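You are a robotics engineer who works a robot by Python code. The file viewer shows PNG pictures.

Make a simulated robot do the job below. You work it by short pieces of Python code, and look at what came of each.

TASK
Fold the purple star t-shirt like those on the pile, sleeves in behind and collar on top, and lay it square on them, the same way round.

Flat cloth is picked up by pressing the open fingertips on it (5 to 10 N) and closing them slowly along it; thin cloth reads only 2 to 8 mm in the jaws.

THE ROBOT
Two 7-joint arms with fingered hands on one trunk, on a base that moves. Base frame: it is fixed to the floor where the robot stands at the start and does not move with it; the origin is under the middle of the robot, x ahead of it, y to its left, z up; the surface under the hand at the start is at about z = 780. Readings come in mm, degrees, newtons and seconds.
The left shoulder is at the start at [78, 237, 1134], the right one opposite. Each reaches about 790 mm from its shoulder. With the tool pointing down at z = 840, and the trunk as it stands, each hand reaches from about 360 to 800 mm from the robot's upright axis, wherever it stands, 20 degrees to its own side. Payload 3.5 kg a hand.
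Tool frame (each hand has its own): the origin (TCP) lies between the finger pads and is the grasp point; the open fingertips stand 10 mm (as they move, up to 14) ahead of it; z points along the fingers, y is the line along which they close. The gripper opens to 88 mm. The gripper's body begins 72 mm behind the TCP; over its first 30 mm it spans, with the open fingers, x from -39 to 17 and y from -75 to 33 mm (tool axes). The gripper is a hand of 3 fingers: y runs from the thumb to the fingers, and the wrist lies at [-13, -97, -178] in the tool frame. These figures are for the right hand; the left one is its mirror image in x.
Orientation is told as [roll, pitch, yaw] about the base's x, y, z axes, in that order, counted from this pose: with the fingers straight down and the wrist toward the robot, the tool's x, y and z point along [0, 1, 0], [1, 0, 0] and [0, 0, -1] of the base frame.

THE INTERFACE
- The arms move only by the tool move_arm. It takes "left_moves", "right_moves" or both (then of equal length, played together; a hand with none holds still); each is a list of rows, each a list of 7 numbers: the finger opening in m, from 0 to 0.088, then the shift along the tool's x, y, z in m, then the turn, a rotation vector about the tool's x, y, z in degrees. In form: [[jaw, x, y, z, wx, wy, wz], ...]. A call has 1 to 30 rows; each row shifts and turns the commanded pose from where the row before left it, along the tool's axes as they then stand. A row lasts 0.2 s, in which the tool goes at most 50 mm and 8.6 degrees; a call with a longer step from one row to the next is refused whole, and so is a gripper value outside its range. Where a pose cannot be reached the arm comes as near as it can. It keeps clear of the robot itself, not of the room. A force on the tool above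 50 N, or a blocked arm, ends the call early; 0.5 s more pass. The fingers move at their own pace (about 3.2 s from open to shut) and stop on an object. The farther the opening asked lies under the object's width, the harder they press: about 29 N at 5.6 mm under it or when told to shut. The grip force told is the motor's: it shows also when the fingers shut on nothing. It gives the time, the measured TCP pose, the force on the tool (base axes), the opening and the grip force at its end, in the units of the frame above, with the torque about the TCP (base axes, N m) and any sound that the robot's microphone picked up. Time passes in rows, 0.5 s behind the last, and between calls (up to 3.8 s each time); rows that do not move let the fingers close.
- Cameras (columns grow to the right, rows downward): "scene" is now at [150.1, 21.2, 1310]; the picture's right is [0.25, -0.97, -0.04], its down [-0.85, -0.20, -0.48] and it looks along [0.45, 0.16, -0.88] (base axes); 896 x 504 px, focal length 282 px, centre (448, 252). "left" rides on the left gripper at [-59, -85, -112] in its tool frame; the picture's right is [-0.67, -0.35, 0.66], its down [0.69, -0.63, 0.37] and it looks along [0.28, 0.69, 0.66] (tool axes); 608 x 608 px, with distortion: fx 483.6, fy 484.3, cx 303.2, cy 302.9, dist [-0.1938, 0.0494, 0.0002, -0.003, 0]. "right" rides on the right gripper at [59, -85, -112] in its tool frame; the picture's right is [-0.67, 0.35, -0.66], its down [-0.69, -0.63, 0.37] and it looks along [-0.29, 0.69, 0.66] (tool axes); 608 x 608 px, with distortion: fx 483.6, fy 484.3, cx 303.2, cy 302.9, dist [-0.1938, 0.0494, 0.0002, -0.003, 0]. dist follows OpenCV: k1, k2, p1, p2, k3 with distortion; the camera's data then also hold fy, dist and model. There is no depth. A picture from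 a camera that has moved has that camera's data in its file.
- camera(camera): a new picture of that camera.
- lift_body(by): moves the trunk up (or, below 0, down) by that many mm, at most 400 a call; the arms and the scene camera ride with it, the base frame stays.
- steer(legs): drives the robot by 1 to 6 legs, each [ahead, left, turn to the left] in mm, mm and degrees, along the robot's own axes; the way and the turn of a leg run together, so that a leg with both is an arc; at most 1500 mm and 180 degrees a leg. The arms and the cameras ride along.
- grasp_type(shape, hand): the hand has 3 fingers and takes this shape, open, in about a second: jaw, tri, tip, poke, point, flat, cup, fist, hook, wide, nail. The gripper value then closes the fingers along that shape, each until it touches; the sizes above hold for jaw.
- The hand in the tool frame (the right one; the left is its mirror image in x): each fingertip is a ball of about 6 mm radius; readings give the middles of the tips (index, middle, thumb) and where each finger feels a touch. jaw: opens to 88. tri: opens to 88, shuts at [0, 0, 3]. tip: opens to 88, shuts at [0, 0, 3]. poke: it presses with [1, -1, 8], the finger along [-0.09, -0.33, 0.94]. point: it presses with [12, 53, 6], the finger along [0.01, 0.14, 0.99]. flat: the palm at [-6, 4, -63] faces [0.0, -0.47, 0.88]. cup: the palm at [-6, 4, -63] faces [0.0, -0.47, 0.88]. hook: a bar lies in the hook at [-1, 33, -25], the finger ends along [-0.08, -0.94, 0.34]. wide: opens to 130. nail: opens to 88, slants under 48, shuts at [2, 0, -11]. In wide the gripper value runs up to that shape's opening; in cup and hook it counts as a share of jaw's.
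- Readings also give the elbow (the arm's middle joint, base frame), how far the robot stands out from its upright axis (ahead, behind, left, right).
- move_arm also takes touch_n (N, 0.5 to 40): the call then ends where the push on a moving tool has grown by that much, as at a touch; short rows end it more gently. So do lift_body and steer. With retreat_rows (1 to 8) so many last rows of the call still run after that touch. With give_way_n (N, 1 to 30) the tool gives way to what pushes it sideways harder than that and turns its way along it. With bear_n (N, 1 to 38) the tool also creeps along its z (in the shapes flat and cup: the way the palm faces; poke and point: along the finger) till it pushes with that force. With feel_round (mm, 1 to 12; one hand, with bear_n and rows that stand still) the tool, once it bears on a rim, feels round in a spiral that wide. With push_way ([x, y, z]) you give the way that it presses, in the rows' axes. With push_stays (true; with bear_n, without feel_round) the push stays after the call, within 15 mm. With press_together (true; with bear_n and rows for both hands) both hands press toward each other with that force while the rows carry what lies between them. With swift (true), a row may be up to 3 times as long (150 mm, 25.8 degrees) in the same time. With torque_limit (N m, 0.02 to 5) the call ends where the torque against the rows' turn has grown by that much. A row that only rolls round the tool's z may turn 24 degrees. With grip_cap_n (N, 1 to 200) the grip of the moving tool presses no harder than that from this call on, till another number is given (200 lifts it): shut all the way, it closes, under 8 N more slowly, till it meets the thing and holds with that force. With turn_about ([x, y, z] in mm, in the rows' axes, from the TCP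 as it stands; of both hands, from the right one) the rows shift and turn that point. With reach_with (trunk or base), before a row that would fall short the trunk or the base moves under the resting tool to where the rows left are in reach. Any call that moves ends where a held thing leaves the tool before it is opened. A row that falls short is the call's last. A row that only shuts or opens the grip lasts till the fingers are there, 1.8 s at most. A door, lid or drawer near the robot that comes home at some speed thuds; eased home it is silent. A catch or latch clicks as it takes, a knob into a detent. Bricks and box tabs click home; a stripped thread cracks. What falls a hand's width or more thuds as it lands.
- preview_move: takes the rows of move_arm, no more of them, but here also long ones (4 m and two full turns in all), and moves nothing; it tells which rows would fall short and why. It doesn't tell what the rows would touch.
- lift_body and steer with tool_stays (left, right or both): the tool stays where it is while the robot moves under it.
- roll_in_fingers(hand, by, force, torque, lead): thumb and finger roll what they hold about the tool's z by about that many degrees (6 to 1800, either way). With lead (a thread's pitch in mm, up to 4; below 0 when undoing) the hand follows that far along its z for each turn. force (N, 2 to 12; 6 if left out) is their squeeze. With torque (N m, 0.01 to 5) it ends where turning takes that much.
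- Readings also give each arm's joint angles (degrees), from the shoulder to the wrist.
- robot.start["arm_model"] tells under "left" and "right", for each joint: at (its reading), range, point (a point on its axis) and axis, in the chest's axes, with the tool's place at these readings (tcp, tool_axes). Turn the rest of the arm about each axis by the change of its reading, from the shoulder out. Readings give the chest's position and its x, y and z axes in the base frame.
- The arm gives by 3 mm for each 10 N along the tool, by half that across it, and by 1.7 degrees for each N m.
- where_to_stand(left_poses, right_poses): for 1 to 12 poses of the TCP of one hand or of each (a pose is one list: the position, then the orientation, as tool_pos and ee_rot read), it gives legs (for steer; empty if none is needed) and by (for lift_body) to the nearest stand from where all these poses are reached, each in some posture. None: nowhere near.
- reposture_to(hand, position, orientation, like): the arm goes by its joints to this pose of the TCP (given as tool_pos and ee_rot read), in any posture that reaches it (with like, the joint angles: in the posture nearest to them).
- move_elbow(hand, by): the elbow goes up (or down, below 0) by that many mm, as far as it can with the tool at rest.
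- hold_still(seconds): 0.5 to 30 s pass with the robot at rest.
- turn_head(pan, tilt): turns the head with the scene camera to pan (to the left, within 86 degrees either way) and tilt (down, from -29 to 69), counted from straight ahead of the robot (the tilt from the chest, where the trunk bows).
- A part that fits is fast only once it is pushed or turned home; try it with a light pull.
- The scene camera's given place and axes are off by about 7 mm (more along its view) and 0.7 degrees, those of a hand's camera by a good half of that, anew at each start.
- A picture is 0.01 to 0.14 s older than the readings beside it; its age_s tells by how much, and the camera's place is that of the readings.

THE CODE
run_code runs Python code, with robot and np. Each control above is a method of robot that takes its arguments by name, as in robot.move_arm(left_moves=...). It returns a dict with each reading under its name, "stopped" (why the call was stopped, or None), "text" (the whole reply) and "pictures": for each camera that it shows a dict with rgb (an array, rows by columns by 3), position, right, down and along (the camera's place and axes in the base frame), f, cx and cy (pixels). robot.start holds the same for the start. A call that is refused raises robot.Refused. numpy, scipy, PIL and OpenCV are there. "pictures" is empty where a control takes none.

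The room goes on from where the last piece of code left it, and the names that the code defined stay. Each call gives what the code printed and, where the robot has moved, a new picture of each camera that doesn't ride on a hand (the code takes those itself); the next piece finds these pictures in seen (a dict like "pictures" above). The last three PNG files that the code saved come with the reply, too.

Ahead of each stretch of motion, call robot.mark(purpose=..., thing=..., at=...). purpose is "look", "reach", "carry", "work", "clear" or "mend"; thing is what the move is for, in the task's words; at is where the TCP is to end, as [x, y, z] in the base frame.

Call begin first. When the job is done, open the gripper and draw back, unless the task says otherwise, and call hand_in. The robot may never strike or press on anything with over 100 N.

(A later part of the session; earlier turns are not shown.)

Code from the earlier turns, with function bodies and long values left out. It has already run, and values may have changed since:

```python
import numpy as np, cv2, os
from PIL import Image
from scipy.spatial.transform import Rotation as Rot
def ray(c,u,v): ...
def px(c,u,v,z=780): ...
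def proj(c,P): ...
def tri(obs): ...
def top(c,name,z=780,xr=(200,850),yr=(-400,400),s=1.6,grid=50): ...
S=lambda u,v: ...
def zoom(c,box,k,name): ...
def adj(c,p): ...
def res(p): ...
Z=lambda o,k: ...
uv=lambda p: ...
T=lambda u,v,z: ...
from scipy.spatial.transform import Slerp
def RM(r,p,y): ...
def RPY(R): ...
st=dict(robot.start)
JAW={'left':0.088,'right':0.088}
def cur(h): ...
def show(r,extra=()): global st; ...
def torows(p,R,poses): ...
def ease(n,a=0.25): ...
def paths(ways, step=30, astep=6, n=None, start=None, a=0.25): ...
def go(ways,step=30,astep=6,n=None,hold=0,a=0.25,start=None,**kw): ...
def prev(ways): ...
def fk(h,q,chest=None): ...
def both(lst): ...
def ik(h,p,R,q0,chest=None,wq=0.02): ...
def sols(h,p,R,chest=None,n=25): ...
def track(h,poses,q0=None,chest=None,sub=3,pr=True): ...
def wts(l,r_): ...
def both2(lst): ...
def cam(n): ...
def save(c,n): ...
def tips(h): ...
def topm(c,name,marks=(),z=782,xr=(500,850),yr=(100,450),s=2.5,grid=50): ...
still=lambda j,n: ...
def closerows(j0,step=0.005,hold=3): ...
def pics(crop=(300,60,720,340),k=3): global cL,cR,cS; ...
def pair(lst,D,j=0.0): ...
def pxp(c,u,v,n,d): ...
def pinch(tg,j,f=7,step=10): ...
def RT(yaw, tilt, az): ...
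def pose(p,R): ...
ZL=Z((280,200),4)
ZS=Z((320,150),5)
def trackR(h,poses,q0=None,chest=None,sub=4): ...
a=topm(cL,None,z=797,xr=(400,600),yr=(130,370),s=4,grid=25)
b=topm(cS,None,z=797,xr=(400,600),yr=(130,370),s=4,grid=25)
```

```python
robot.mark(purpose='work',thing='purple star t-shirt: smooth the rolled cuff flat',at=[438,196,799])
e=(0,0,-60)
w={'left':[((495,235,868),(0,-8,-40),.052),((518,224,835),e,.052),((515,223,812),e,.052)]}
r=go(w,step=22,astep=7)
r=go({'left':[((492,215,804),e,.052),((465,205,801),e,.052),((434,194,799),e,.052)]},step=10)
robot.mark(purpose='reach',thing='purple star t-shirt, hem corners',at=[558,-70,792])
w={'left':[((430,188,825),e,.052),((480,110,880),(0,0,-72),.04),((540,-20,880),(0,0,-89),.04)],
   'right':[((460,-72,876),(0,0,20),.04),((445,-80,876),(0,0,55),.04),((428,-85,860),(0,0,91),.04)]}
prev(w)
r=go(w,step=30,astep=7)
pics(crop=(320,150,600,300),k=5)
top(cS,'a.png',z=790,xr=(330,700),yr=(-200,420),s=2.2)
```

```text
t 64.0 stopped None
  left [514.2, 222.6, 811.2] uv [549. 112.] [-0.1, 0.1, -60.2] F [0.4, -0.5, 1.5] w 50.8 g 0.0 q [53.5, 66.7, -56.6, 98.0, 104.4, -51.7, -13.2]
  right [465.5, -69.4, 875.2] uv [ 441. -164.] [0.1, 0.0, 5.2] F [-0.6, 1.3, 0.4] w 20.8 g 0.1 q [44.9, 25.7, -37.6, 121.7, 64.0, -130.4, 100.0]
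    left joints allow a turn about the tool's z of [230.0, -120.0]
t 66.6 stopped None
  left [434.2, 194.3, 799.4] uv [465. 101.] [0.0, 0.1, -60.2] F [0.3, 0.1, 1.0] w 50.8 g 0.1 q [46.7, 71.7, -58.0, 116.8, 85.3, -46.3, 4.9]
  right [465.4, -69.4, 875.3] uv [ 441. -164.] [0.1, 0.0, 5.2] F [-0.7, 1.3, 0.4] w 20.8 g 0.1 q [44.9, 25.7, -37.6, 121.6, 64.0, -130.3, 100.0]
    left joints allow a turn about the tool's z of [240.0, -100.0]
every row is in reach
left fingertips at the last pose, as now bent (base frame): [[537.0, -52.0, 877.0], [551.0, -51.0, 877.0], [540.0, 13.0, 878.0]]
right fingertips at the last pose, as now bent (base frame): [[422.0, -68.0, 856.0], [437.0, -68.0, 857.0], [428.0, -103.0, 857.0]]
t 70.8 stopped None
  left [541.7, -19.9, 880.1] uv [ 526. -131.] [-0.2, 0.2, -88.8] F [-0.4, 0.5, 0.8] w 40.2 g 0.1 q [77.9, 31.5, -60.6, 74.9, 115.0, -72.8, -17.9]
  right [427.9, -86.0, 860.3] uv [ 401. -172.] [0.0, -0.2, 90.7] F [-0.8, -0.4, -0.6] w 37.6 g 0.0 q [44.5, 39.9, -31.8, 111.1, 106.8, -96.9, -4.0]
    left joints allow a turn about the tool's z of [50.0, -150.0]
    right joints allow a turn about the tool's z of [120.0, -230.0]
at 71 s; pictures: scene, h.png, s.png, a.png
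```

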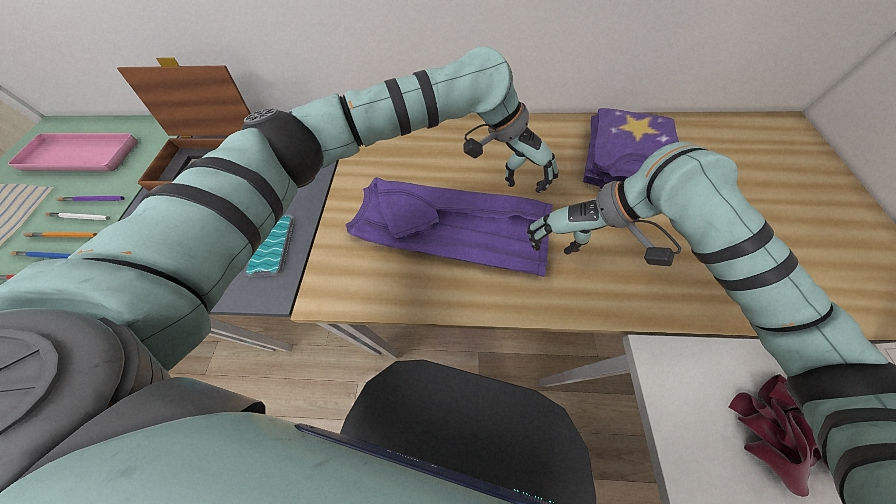

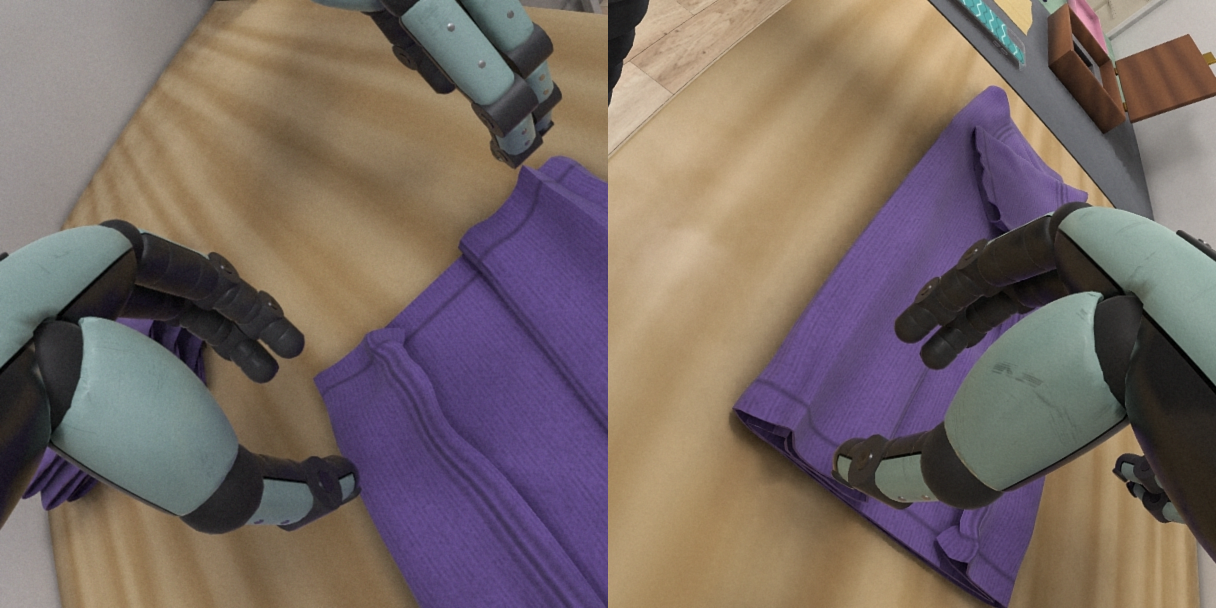

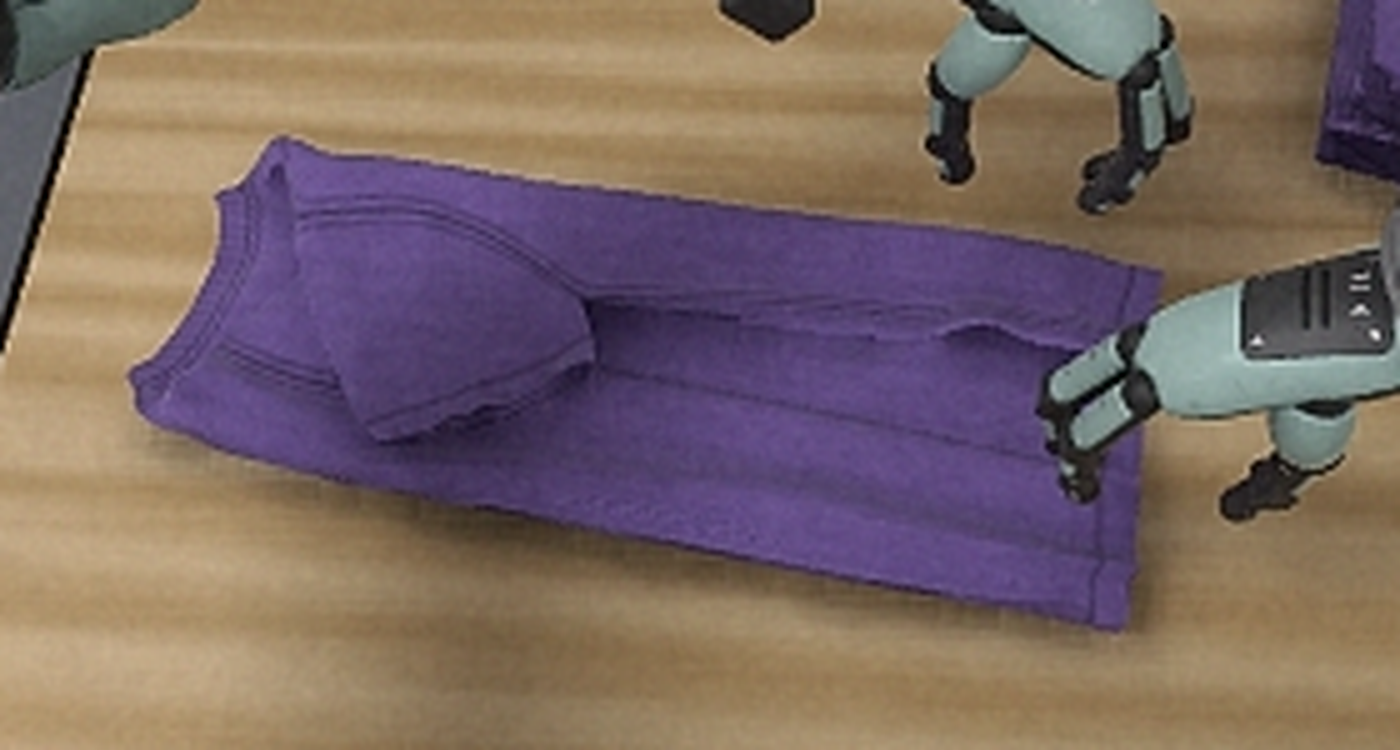

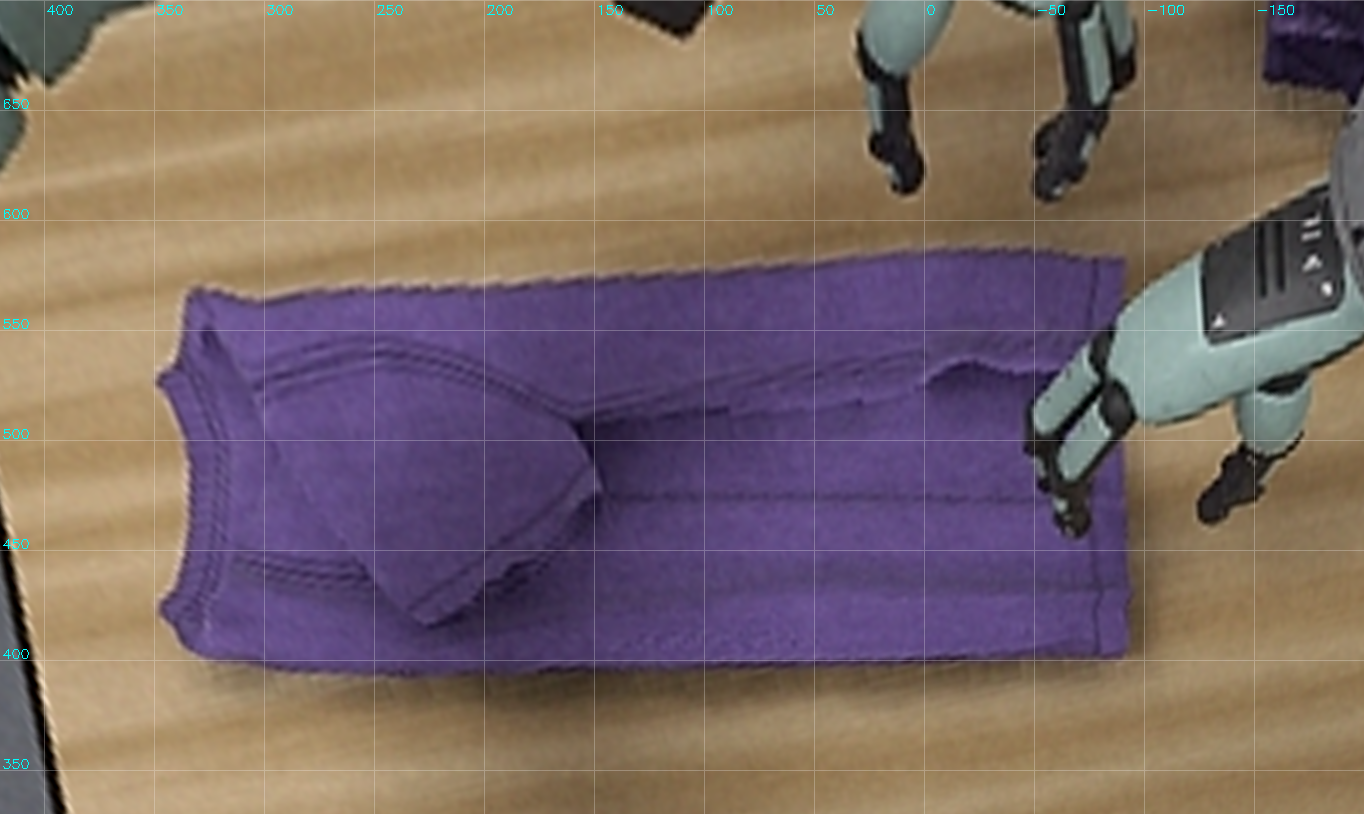

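```python
mk=[(558-5,-86,0),(558+9,-86,0),(558,-36,0),(425,-86,0),(420,-36,0),(434,-36,0)]
a=topm(cL,None,mk,z=787,xr=(370,620),yr=(-140,40),s=4,grid=25); b=topm(cR,None,mk,z=787,xr=(370,620),yr=(-140,40),s=4,grid=25)
Image.fromarray(np.hstack([a,b])).save('a.png')
print(tri([(cL,314,377),(cR,1008-608,607),(cS,*ZS(1163,272))]))
print(tri([(cL,555,156),(cR,733-608,408),(cS,*ZS(1130,630))]))
```

```text
(array([582.40720958, -90.80013263, 793.27589758]), [np.float64(4.026153206626163), np.float64(1.9921493609053857), np.float64(2.2376080839955725)])
(array([407.06338658, -94.98792888, 785.48728586]), [np.float64(5.6285583394482), np.float64(4.715810870379479), np.float64(1.4428360998232463)])
at 71 s; pictures: a.png
```

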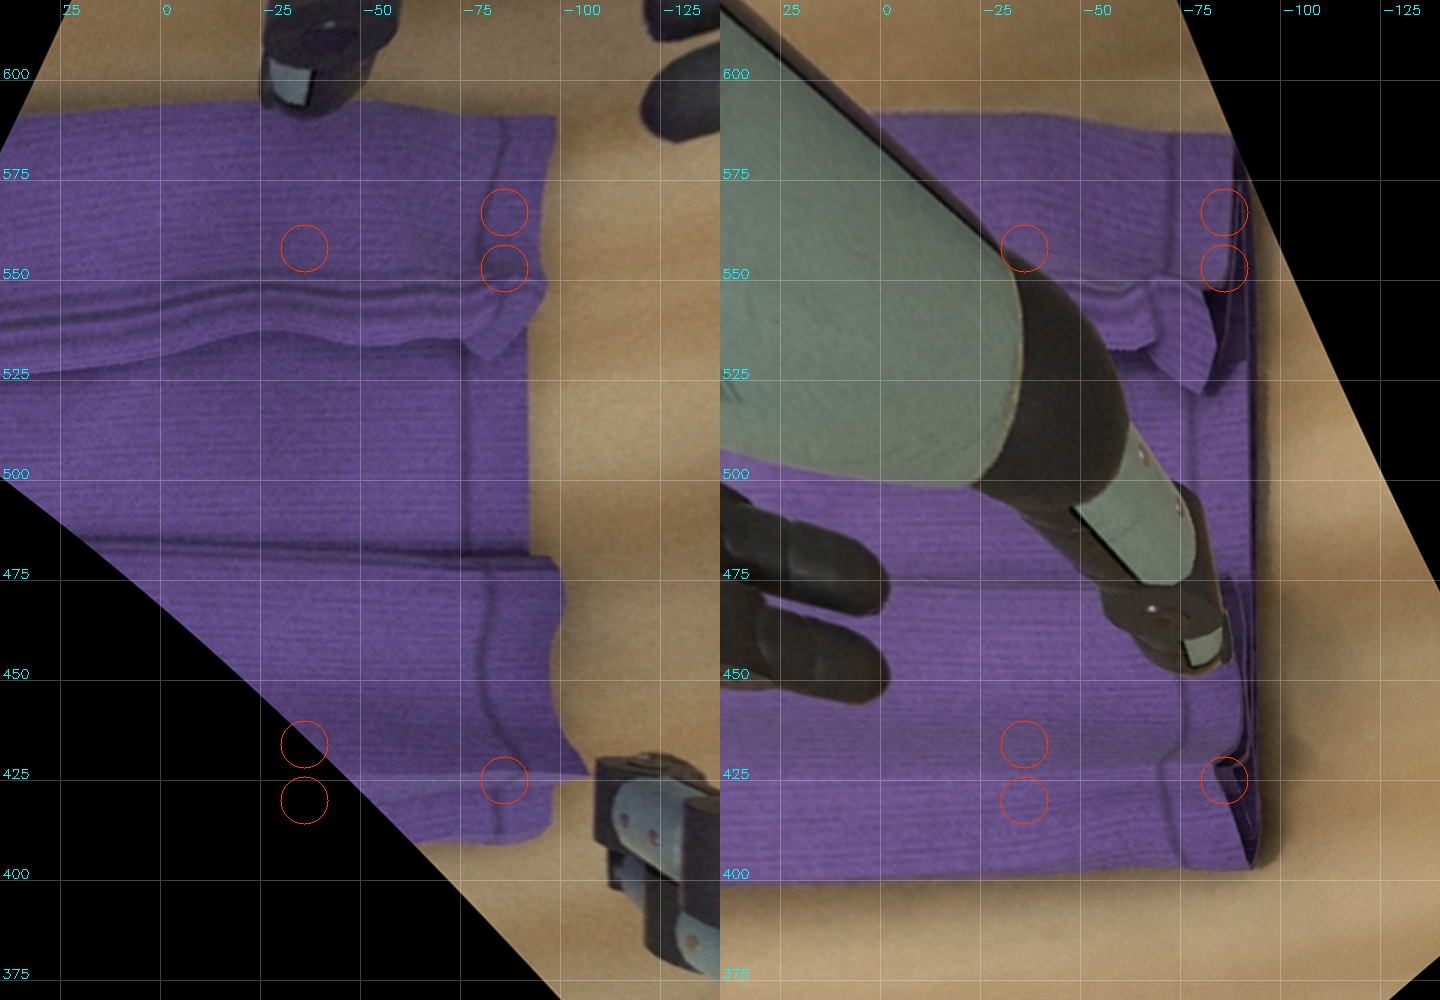

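```python
robot.mark(purpose='reach',thing='purple star t-shirt, hem corners',at=[560,-60,792])
r=go({'left':[((557,-55,835),(0,0,-89),.04),((560,-59,797),(0,0,-89),.04)],'right':[((426,-63,830),(0,0,91),.04),((426,-60,797),(0,0,91),.04)]},step=16)
rows=still(.04,5)+closerows(.04,0.005,3)
r=show(robot.move_arm(left_moves=rows,right_moves=rows,bear_n=7)); JAW.update(left=0,right=0)
pics(crop=(320,150,600,300),k=5)
top(cS,'a.png',z=790,xr=(330,700),yr=(-200,420),s=2.2)
```

```text
t 73.1 stopped None
  left [560.2, -59.2, 797.7] uv [ 536. -173.] [0.2, -0.2, -88.8] F [0.0, 0.9, 1.2] w 40.2 g 0.0 q [74.5, 17.3, -60.4, 54.3, 110.4, -67.5, -31.7]
  right [425.5, -59.6, 796.9] uv [ 404. -146.] [0.1, 0.3, 91.2] F [-0.9, 1.0, -0.3] w 37.6 g 0.2 q [40.0, 32.3, -35.0, 104.9, 96.4, -93.4, -10.6]
    left joints allow a turn about the tool's z of [20.0, -70.0]
    right joints allow a turn about the tool's z of [120.0, -90.0]
t 78.5 stopped None
  left [560.6, -58.6, 792.0] uv [ 536. -173.] [0.3, -0.2, -88.7] F [-1.0, 1.0, 7.6] w 5.0 g 29.1 q [74.1, 16.6, -60.1, 52.7, 110.2, -67.3, -33.1]
  right [425.1, -59.1, 792.7] uv [ 404. -145.] [0.0, 0.2, 91.2] F [0.4, 0.7, 8.4] w 6.6 g 29.1 q [39.7, 32.0, -35.1, 104.2, 95.9, -92.7, -11.7]
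    left_mean force [-0.72, 1.06, 5.61]
    right_mean force [-0.37, 0.58, 6.31]
    left joints allow a turn about the tool's z of [20.0, -70.0]
    right joints allow a turn about the tool's z of [110.0, -90.0]
at 79 s; pictures: scene, h.png, s.png, a.png
```

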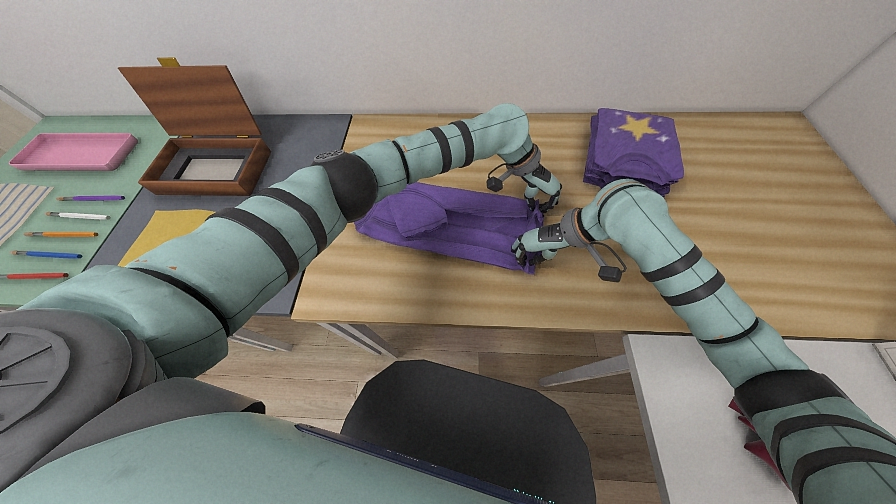

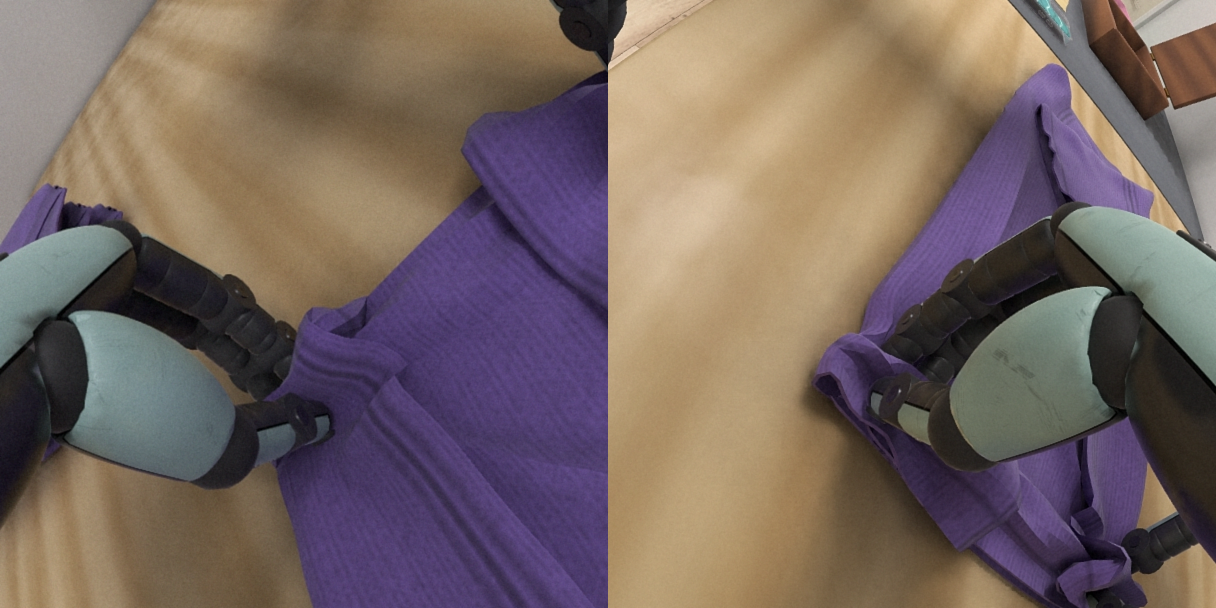

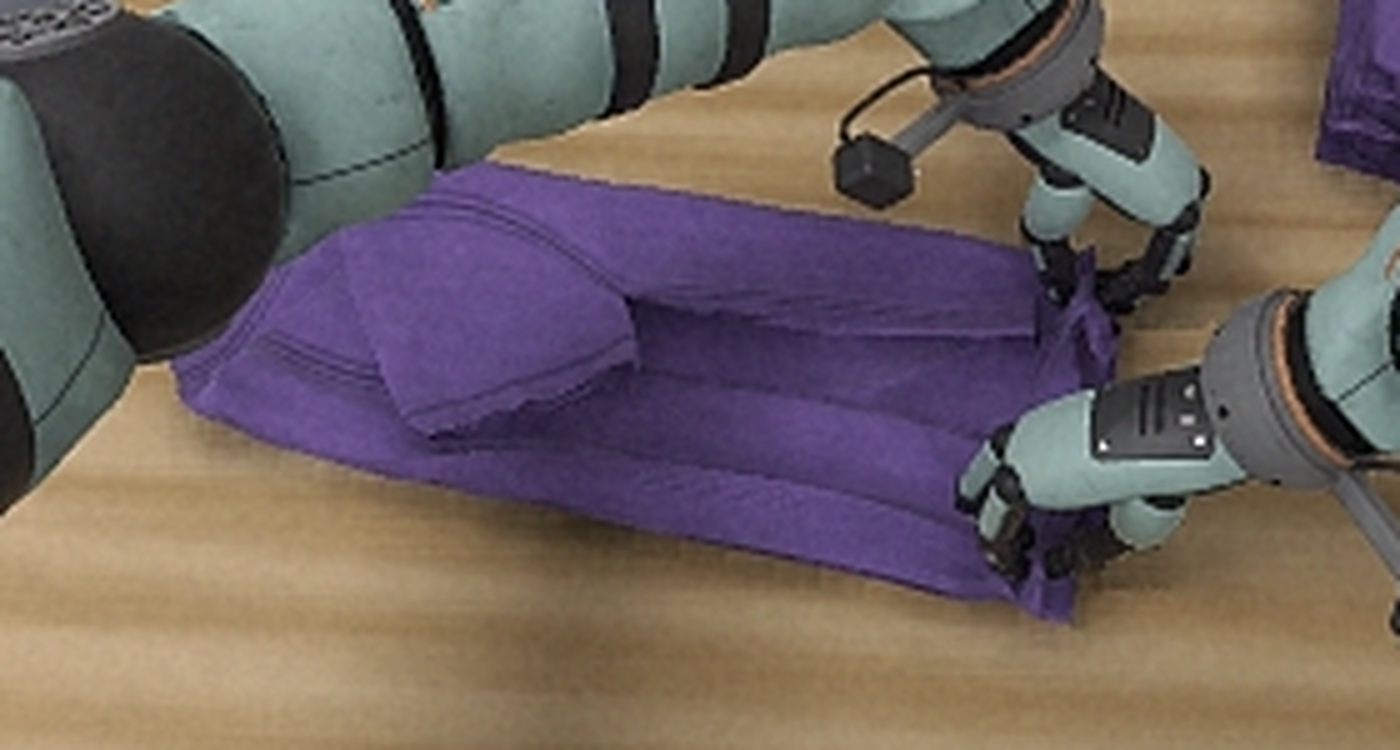

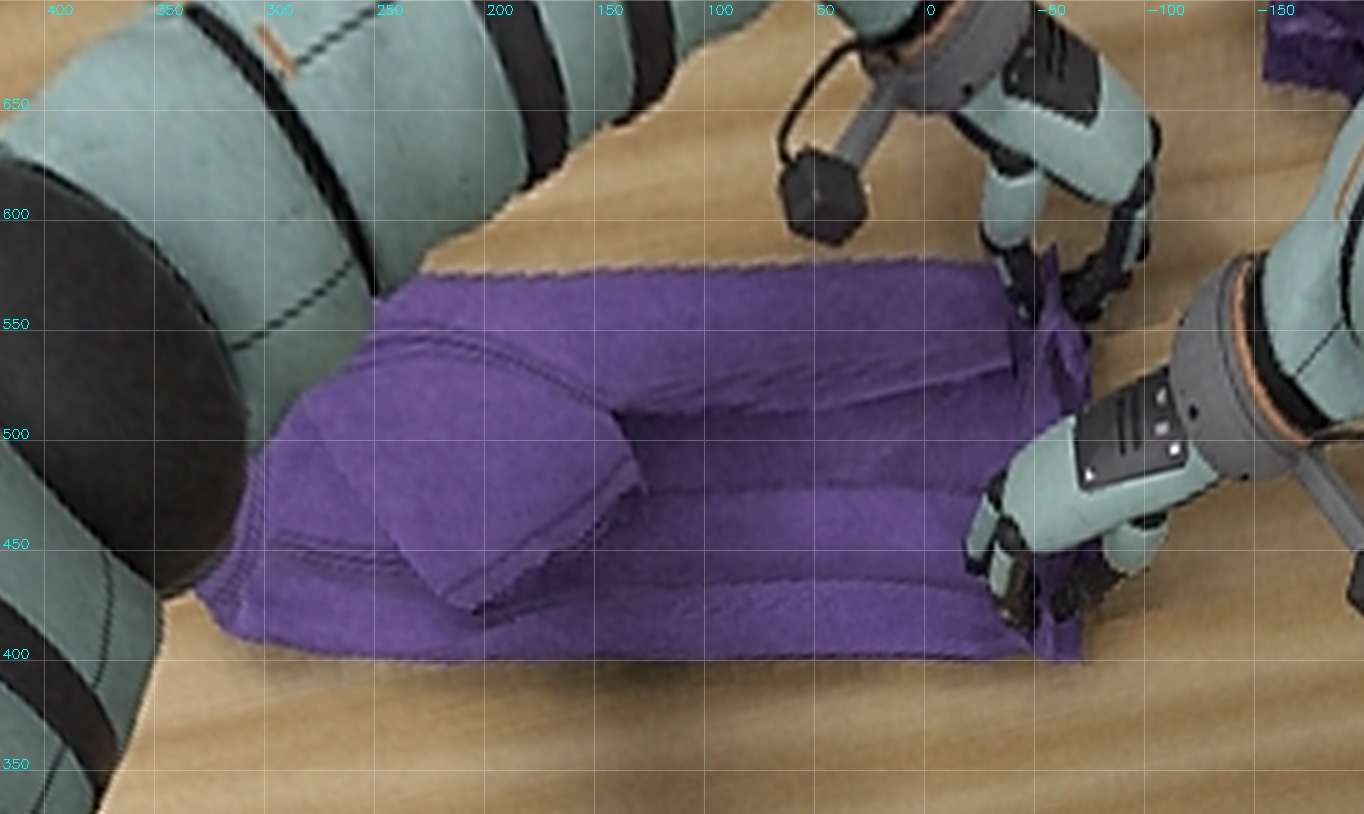

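```python
robot.mark(purpose='work',thing='purple star t-shirt: fold the hem up to the shoulders',at=[555,215,826])
def hem(lst,j=0):
    return {'left':[((x+68,y,z),RT(-89,tl,-89),j) for x,y,z,tl,tr in lst],'right':[((x-68,y-1,z),RT(91,tr,-89),j) for x,y,z,tl,tr in lst]}
w=hem([(492.7,-62,840,0,0),(492.5,-55,900,2,0),(492,-10,950,8,2),(491,55,966,15,5)])
prev(w)
r=go(w,step=20)
pics(crop=(320,110,620,300),k=5)
top(cS,'a.png',z=785,xr=(330,700),yr=(-200,420),s=2.2)
```

```text
every row is in reach
left fingertips at the last pose, as now bent (base frame): [[552.0, 47.0, 963.0], [566.0, 46.0, 963.0], [557.0, 61.0, 959.0]]
right fingertips at the last pose, as now bent (base frame): [[418.0, 62.0, 959.0], [431.0, 62.0, 960.0], [423.0, 48.0, 962.0]]
t 83.2 stopped None
  left [558.7, 54.7, 962.9] uv [558. -62.] [0.0, -15.0, -89.3] F [0.1, 0.3, -0.5] w 0.8 g 29.3 q [71.8, 43.6, -45.4, 79.4, 131.4, -78.0, -28.3]
  right [423.4, 53.7, 963.2] uv [425. -35.] [0.1, 5.2, 91.0] F [-0.9, 1.0, -0.9] w 4.8 g 28.5 q [73.7, 25.8, -44.6, 102.8, 109.2, -102.1, 21.7]
    left joints allow a turn about the tool's z of [60.0, -90.0]
    right joints allow a turn about the tool's z of [130.0, -70.0]
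at 83 s; pictures: scene, h.png, s.png, a.png
```

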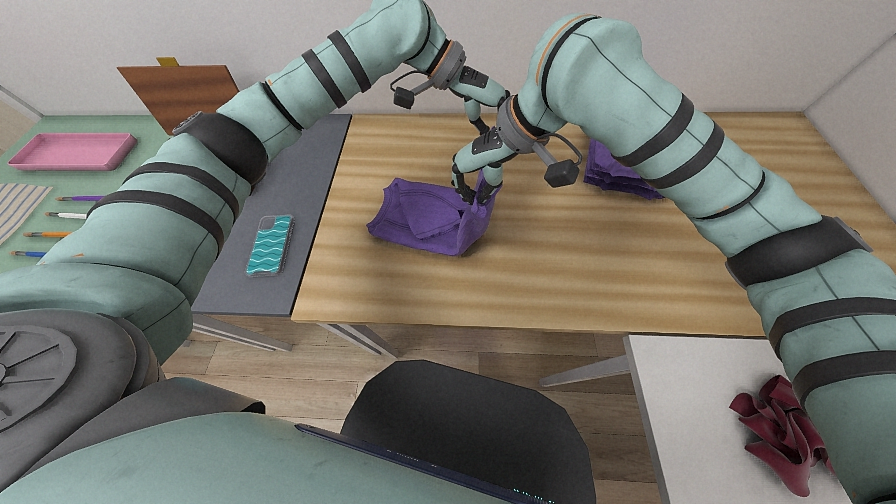

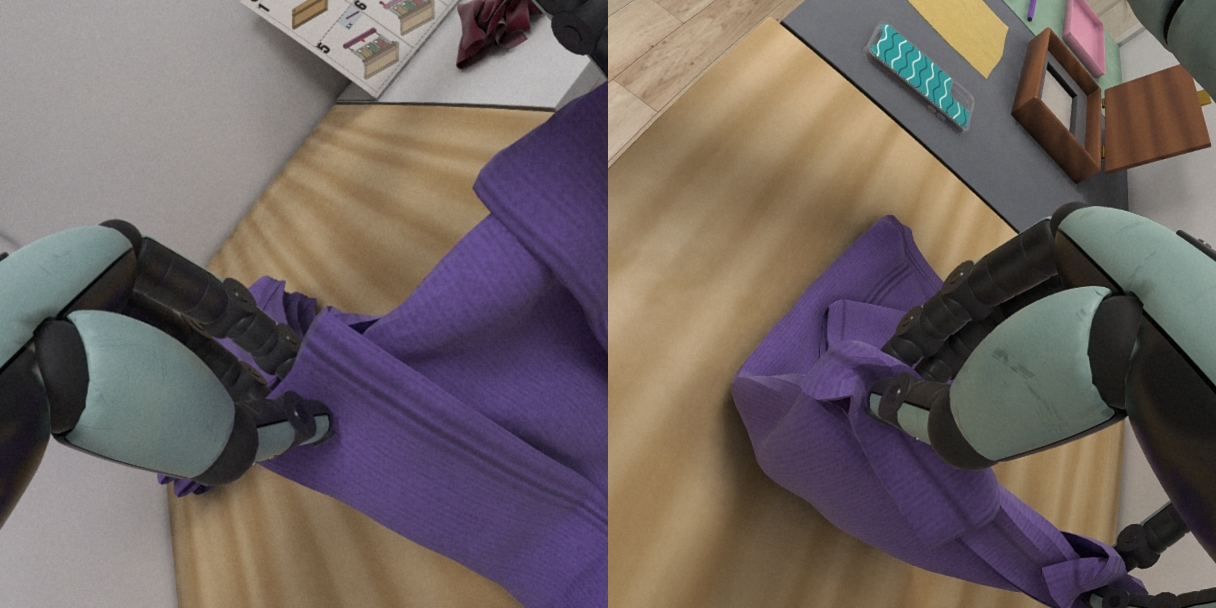

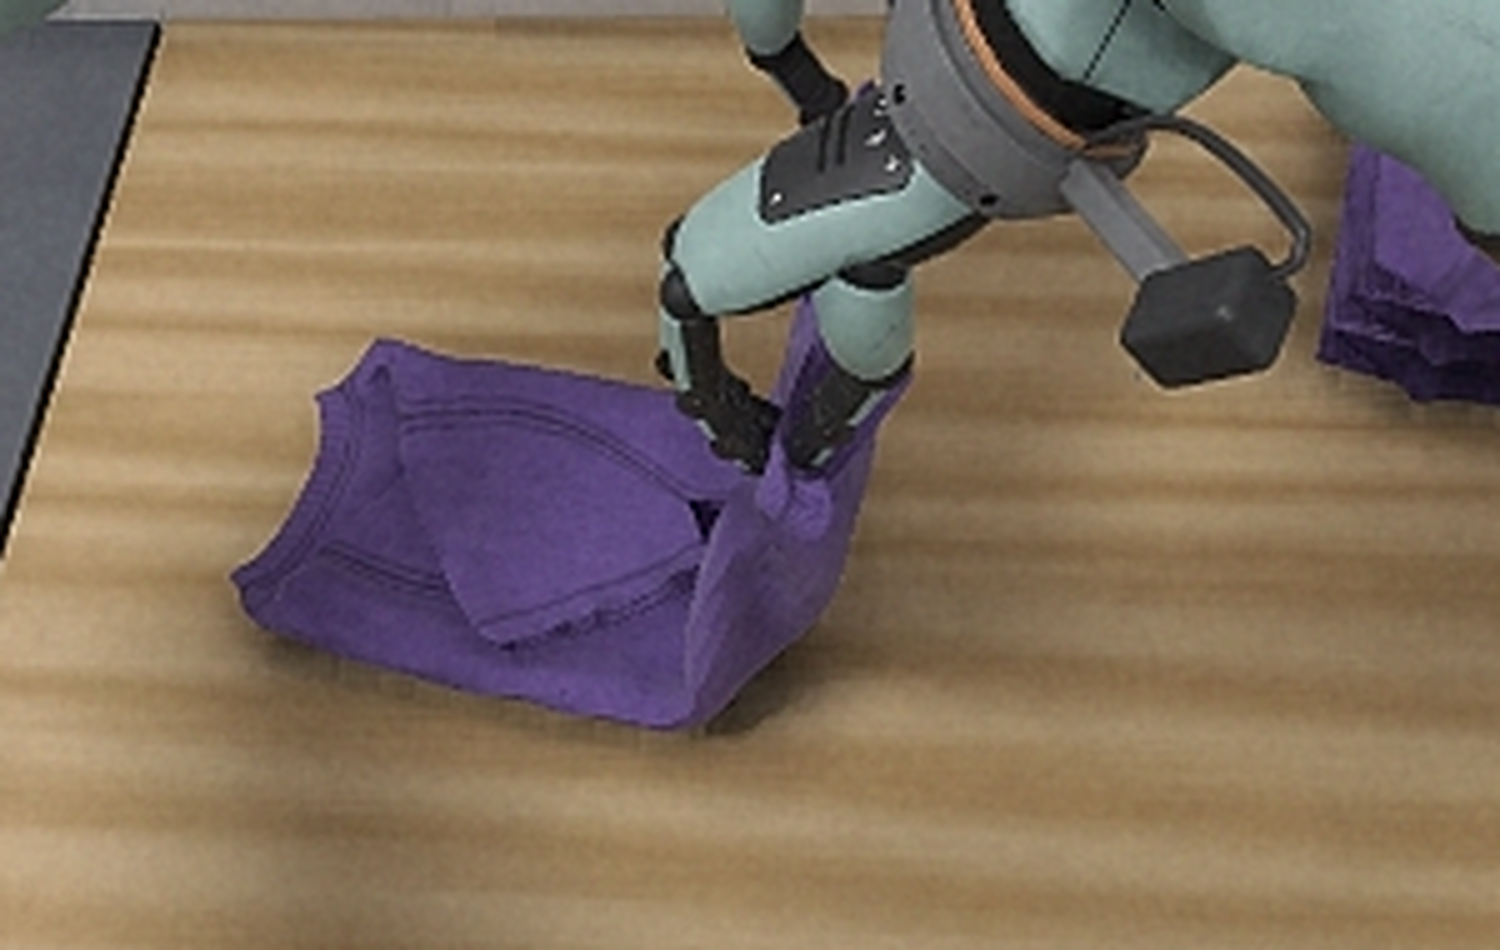

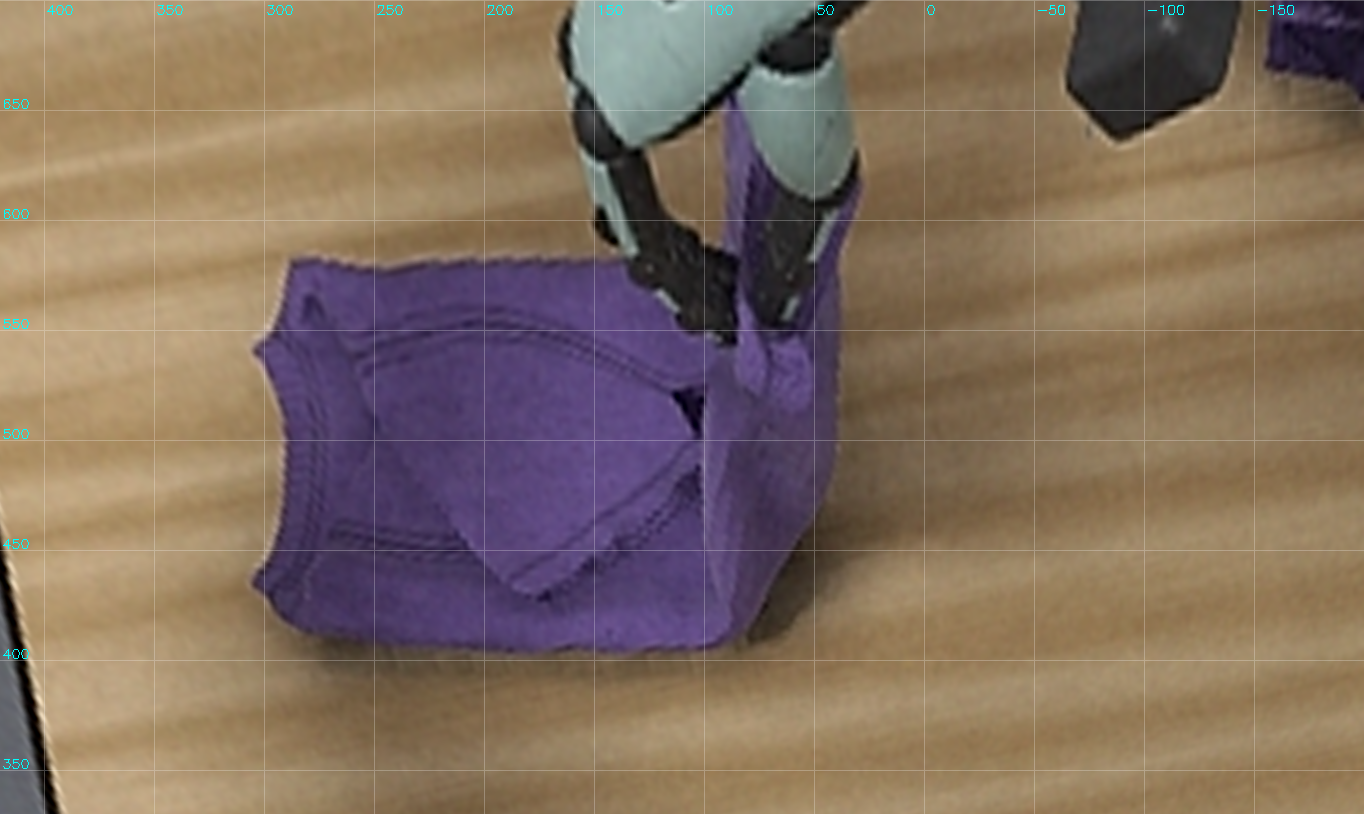

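```python
zoom(cL,(200,130,608,540),3,'l.png')
w=hem([(490,135,948,21,9),(489,203,895,27,13),(489,243,830,32,16)])
w2=hem([(489,255,826,20,10),(489,285,820,0,0)],.022)
prev({h:w[h]+w2[h] for h in w})
robot.mark(purpose='work',thing='purple star t-shirt: fold the hem up to the shoulders',at=[557,243,830])
r=go(w,step=18)
pics(crop=(320,110,620,300),k=5)
top(cS,'a.png',z=795,xr=(330,700),yr=(-200,420),s=2.2)
```

```text
every row is in reach
left fingertips at the last pose, as now bent (base frame): [[551.0, 277.0, 817.0], [568.0, 279.0, 817.0], [555.0, 291.0, 818.0]]
right fingertips at the last pose, as now bent (base frame): [[417.0, 293.0, 818.0], [430.0, 293.0, 818.0], [421.0, 279.0, 820.0]]
t 87.6 stopped None
  left [556.3, 243.3, 829.4] uv [595. 123.] [0.1, -31.9, -89.1] F [0.1, -0.7, 0.3] w 0.4 g 28.8 q [48.2, 39.6, -15.2, 50.0, 147.4, -108.7, -57.9]
  right [422.3, 241.4, 832.7] uv [463. 149.] [-0.3, 15.6, 91.1] F [-1.6, -0.9, 0.1] w 4.8 g 29.2 q [91.9, -11.0, -71.9, 45.3, 102.8, -75.1, 1.6]
    left joints allow a turn about the tool's z of [20.0, -220.0]
    right joints allow a turn about the tool's z of [40.0, 0.0]
at 88 s; pictures: scene, h.png, s.png, a.png
```

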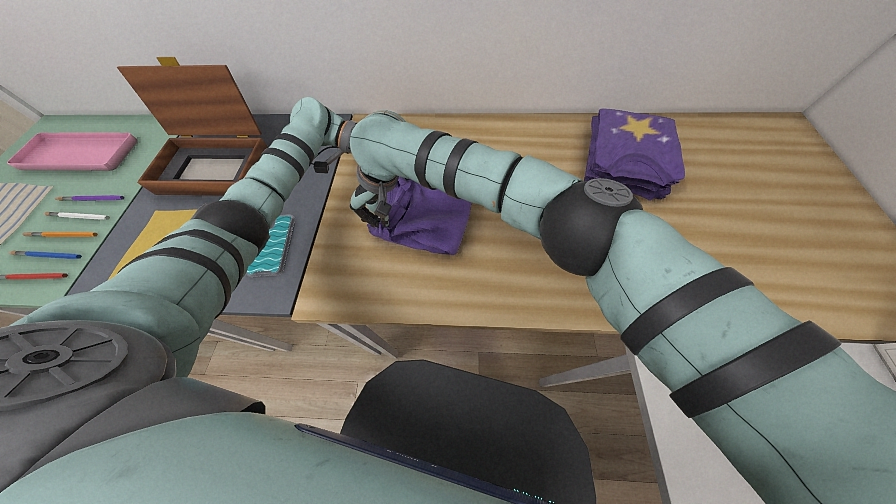

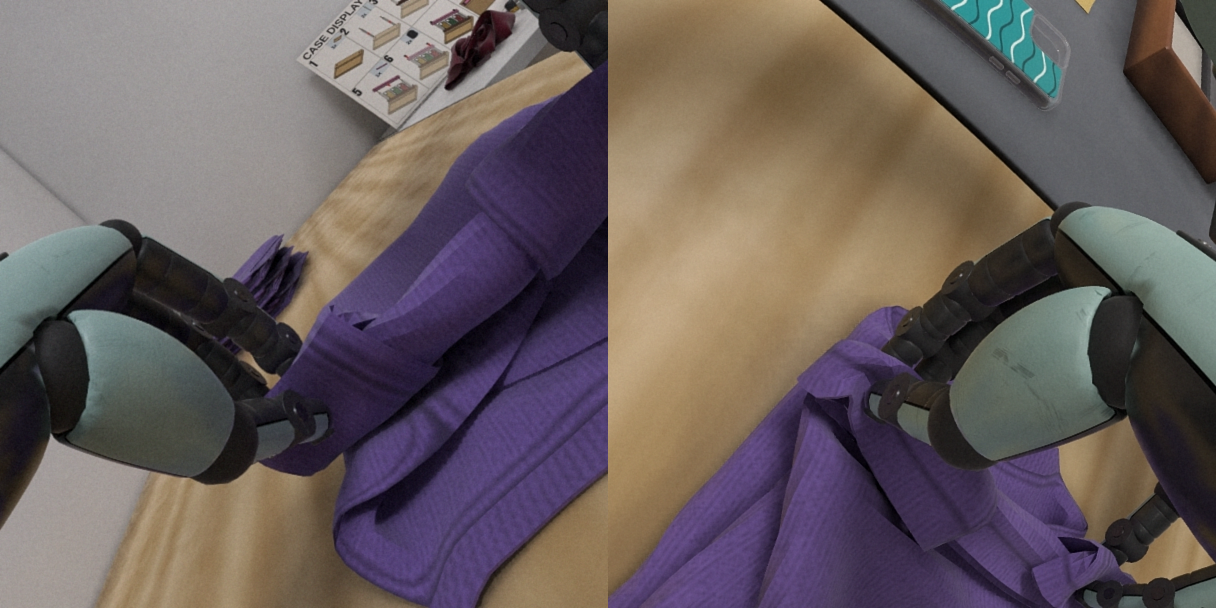

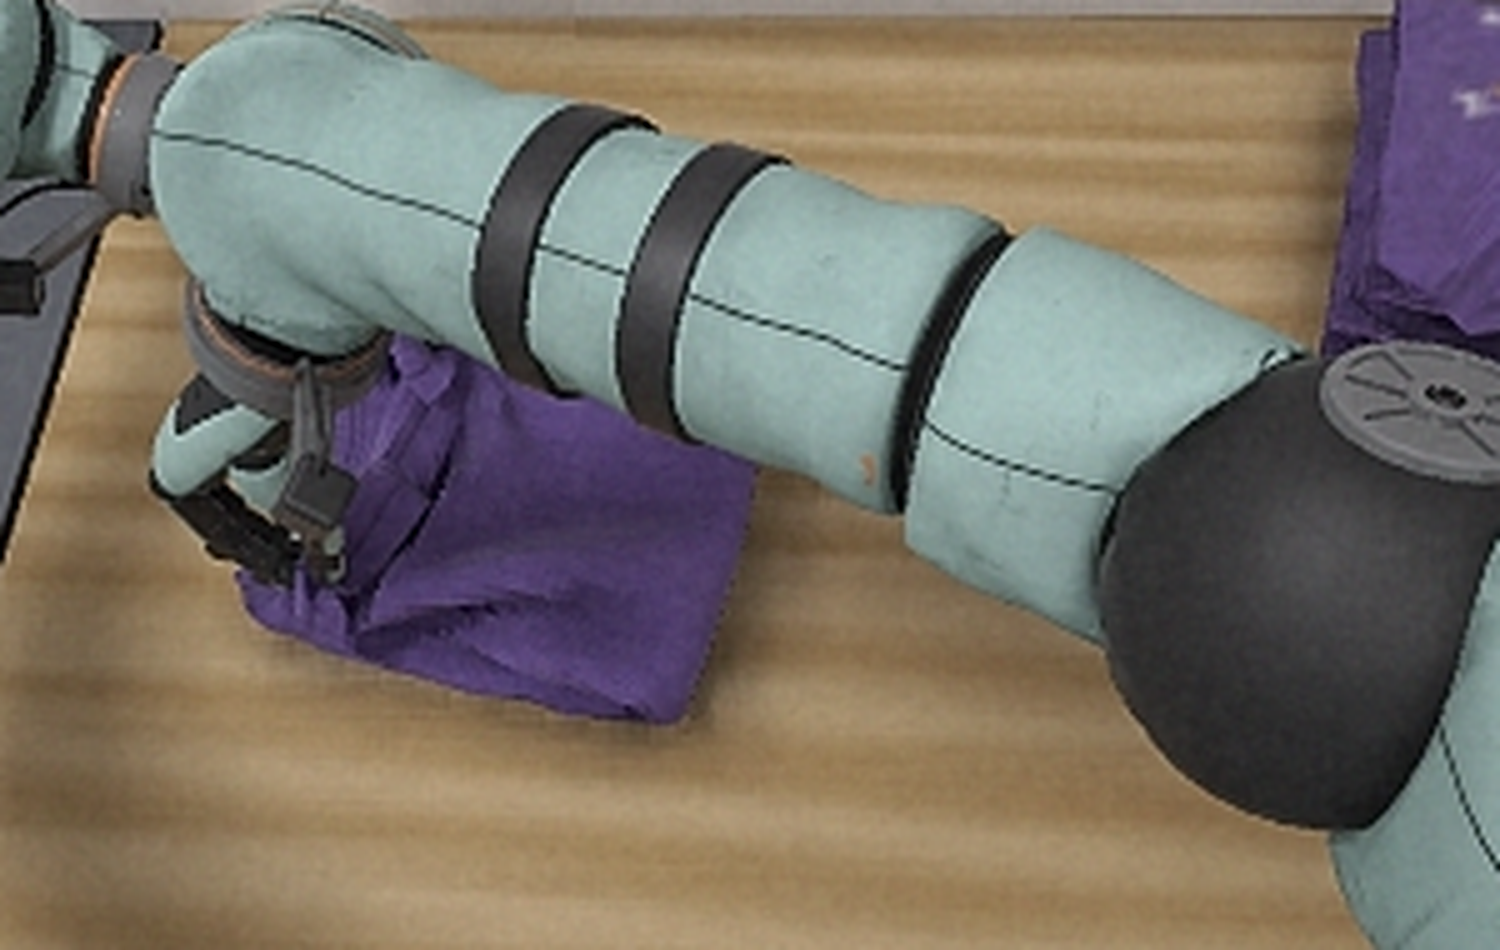

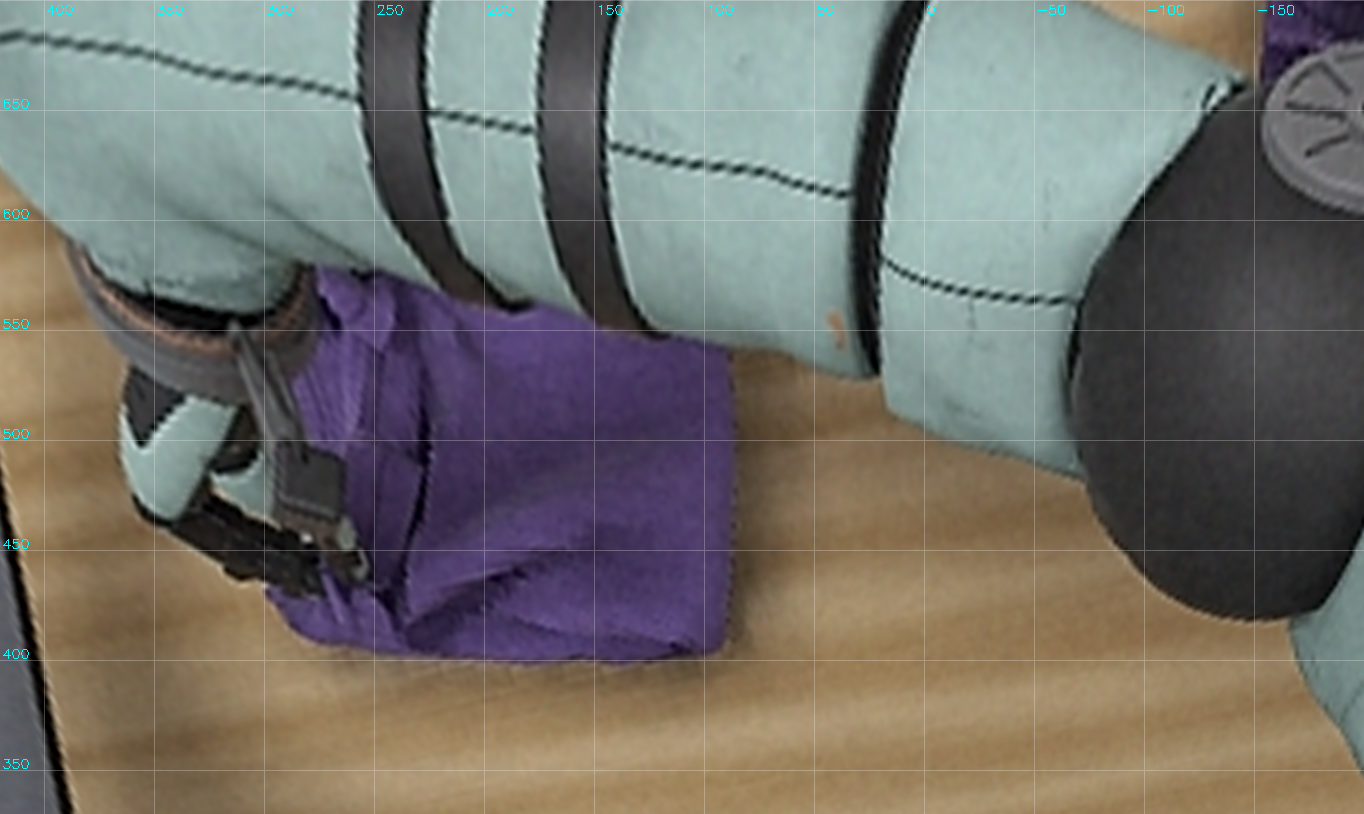

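```python
w=hem([(489,241,823,27,13),(489,256,818,13,4),(489,278,814,4,-5),(489,302,812,0,-12)],.02)
w2={'left':[((556,315,835),RT(-85,0,0),.03),((520,330,900),RT(-50,0,0),.06)],'right':[((422,300,835),RT(88,-12,-89),.03),((430,150,900),RT(60,-5,-89),.04)]}
prev({h:w[h]+w2[h] for h in w})
robot.mark(purpose='work',thing='purple star t-shirt: let go of the hem and smooth it flat',at=[557,302,812])
r=go({h:w[h][:1] for h in w},n=4)
r=go({h:w[h][1:] for h in w},step=8,astep=4)
robot.mark(purpose='clear',thing='purple star t-shirt, hem',at=[430,60,910])
w2={'left':[((556,315,838),RT(-85,0,0),.03),((540,330,880),RT(-60,0,0),.06),((510,320,910),RT(-30,0,0),.07)],
    'right':[((422,300,838),RT(88,-12,-89),.03),((425,220,890),RT(75,-8,-89),.04),((440,40,910),RT(50,0,-89),.04)]}
r=go(w2,step=28,astep=7)
pics(crop=(330,140,560,290),k=6)
top(cS,'a.png',z=800,xr=(350,650),yr=(20,380),s=3.5,grid=25)
```

```text
every row is in reach
left fingertips at the last pose, as now bent (base frame): [[521.0, 320.0, 898.0], [533.0, 333.0, 898.0], [515.0, 334.0, 899.0]]
right fingertips at the last pose, as now bent (base frame): [[429.0, 159.0, 898.0], [440.0, 153.0, 898.0], [426.0, 146.0, 899.0]]
t 88.9 stopped None
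  left [557.2, 241.3, 823.3] uv [595. 121.] [0.0, -27.0, -88.7] F [-0.4, -0.6, 0.4] w 21.2 g 14.9 q [47.9, 40.1, -16.8, 53.2, 142.4, -105.4, -56.9]
  right [419.9, 239.7, 823.7] uv [460. 148.] [0.0, 12.9, 90.7] F [0.5, 0.8, -2.1] w 19.8 g 0.1 q [93.4, -7.8, -79.7, 49.3, 107.3, -66.3, 0.5]
    left joints allow a turn about the tool's z of [30.0, -120.0]
    right joints allow a turn about the tool's z of [30.0, 0.0]
t 91.3 stopped stopped in row 10 (left hand): the held thing left the tool; the commanded pose is now the measured one
  left [557.0, 290.1, 812.6] uv [605. 169.] [-0.1, -2.0, -89.0] F [-0.2, 0.1, 0.5] w 21.0 g 0.1 q [50.5, 47.0, -25.1, 62.4, 125.7, -103.2, -47.8]
  right [421.3, 288.3, 811.6] uv [472. 195.] [0.2, -8.1, 91.2] F [-0.4, 0.7, 0.9] w 20.0 g 0.0 q [88.9, -7.0, -83.7, 49.0, 112.4, -38.7, -20.2]
    left joints allow a turn about the tool's z of [50.0, -90.0]
    right joints allow a turn about the tool's z of [10.0, -10.0]
    stopped in row 10 (left hand) the held thing left the tool; the commanded pose is now the measured one
t 95.4 stopped None
  left [509.7, 319.9, 910.2] uv [565. 208.] [0.1, -0.3, -30.2] F [0.3, -0.1, 0.4] w 67.8 g 0.1 q [32.8, 73.6, -18.8, 109.4, 95.0, -71.8, 24.1]
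  right [439.5, 39.6, 910.3] uv [438. -52.] [0.1, 0.1, 50.0] F [-1.8, 0.3, 0.8] w 38.8 g 0.0 q [111.2, 41.4, -102.9, 115.7, 68.2, -45.7, 80.9]
    left joints allow a turn about the tool's z of [100.0, -90.0]
    right joints allow a turn about the tool's z of [90.0, -10.0]
at 95 s; pictures: scene, h.png, s.png, a.png
```

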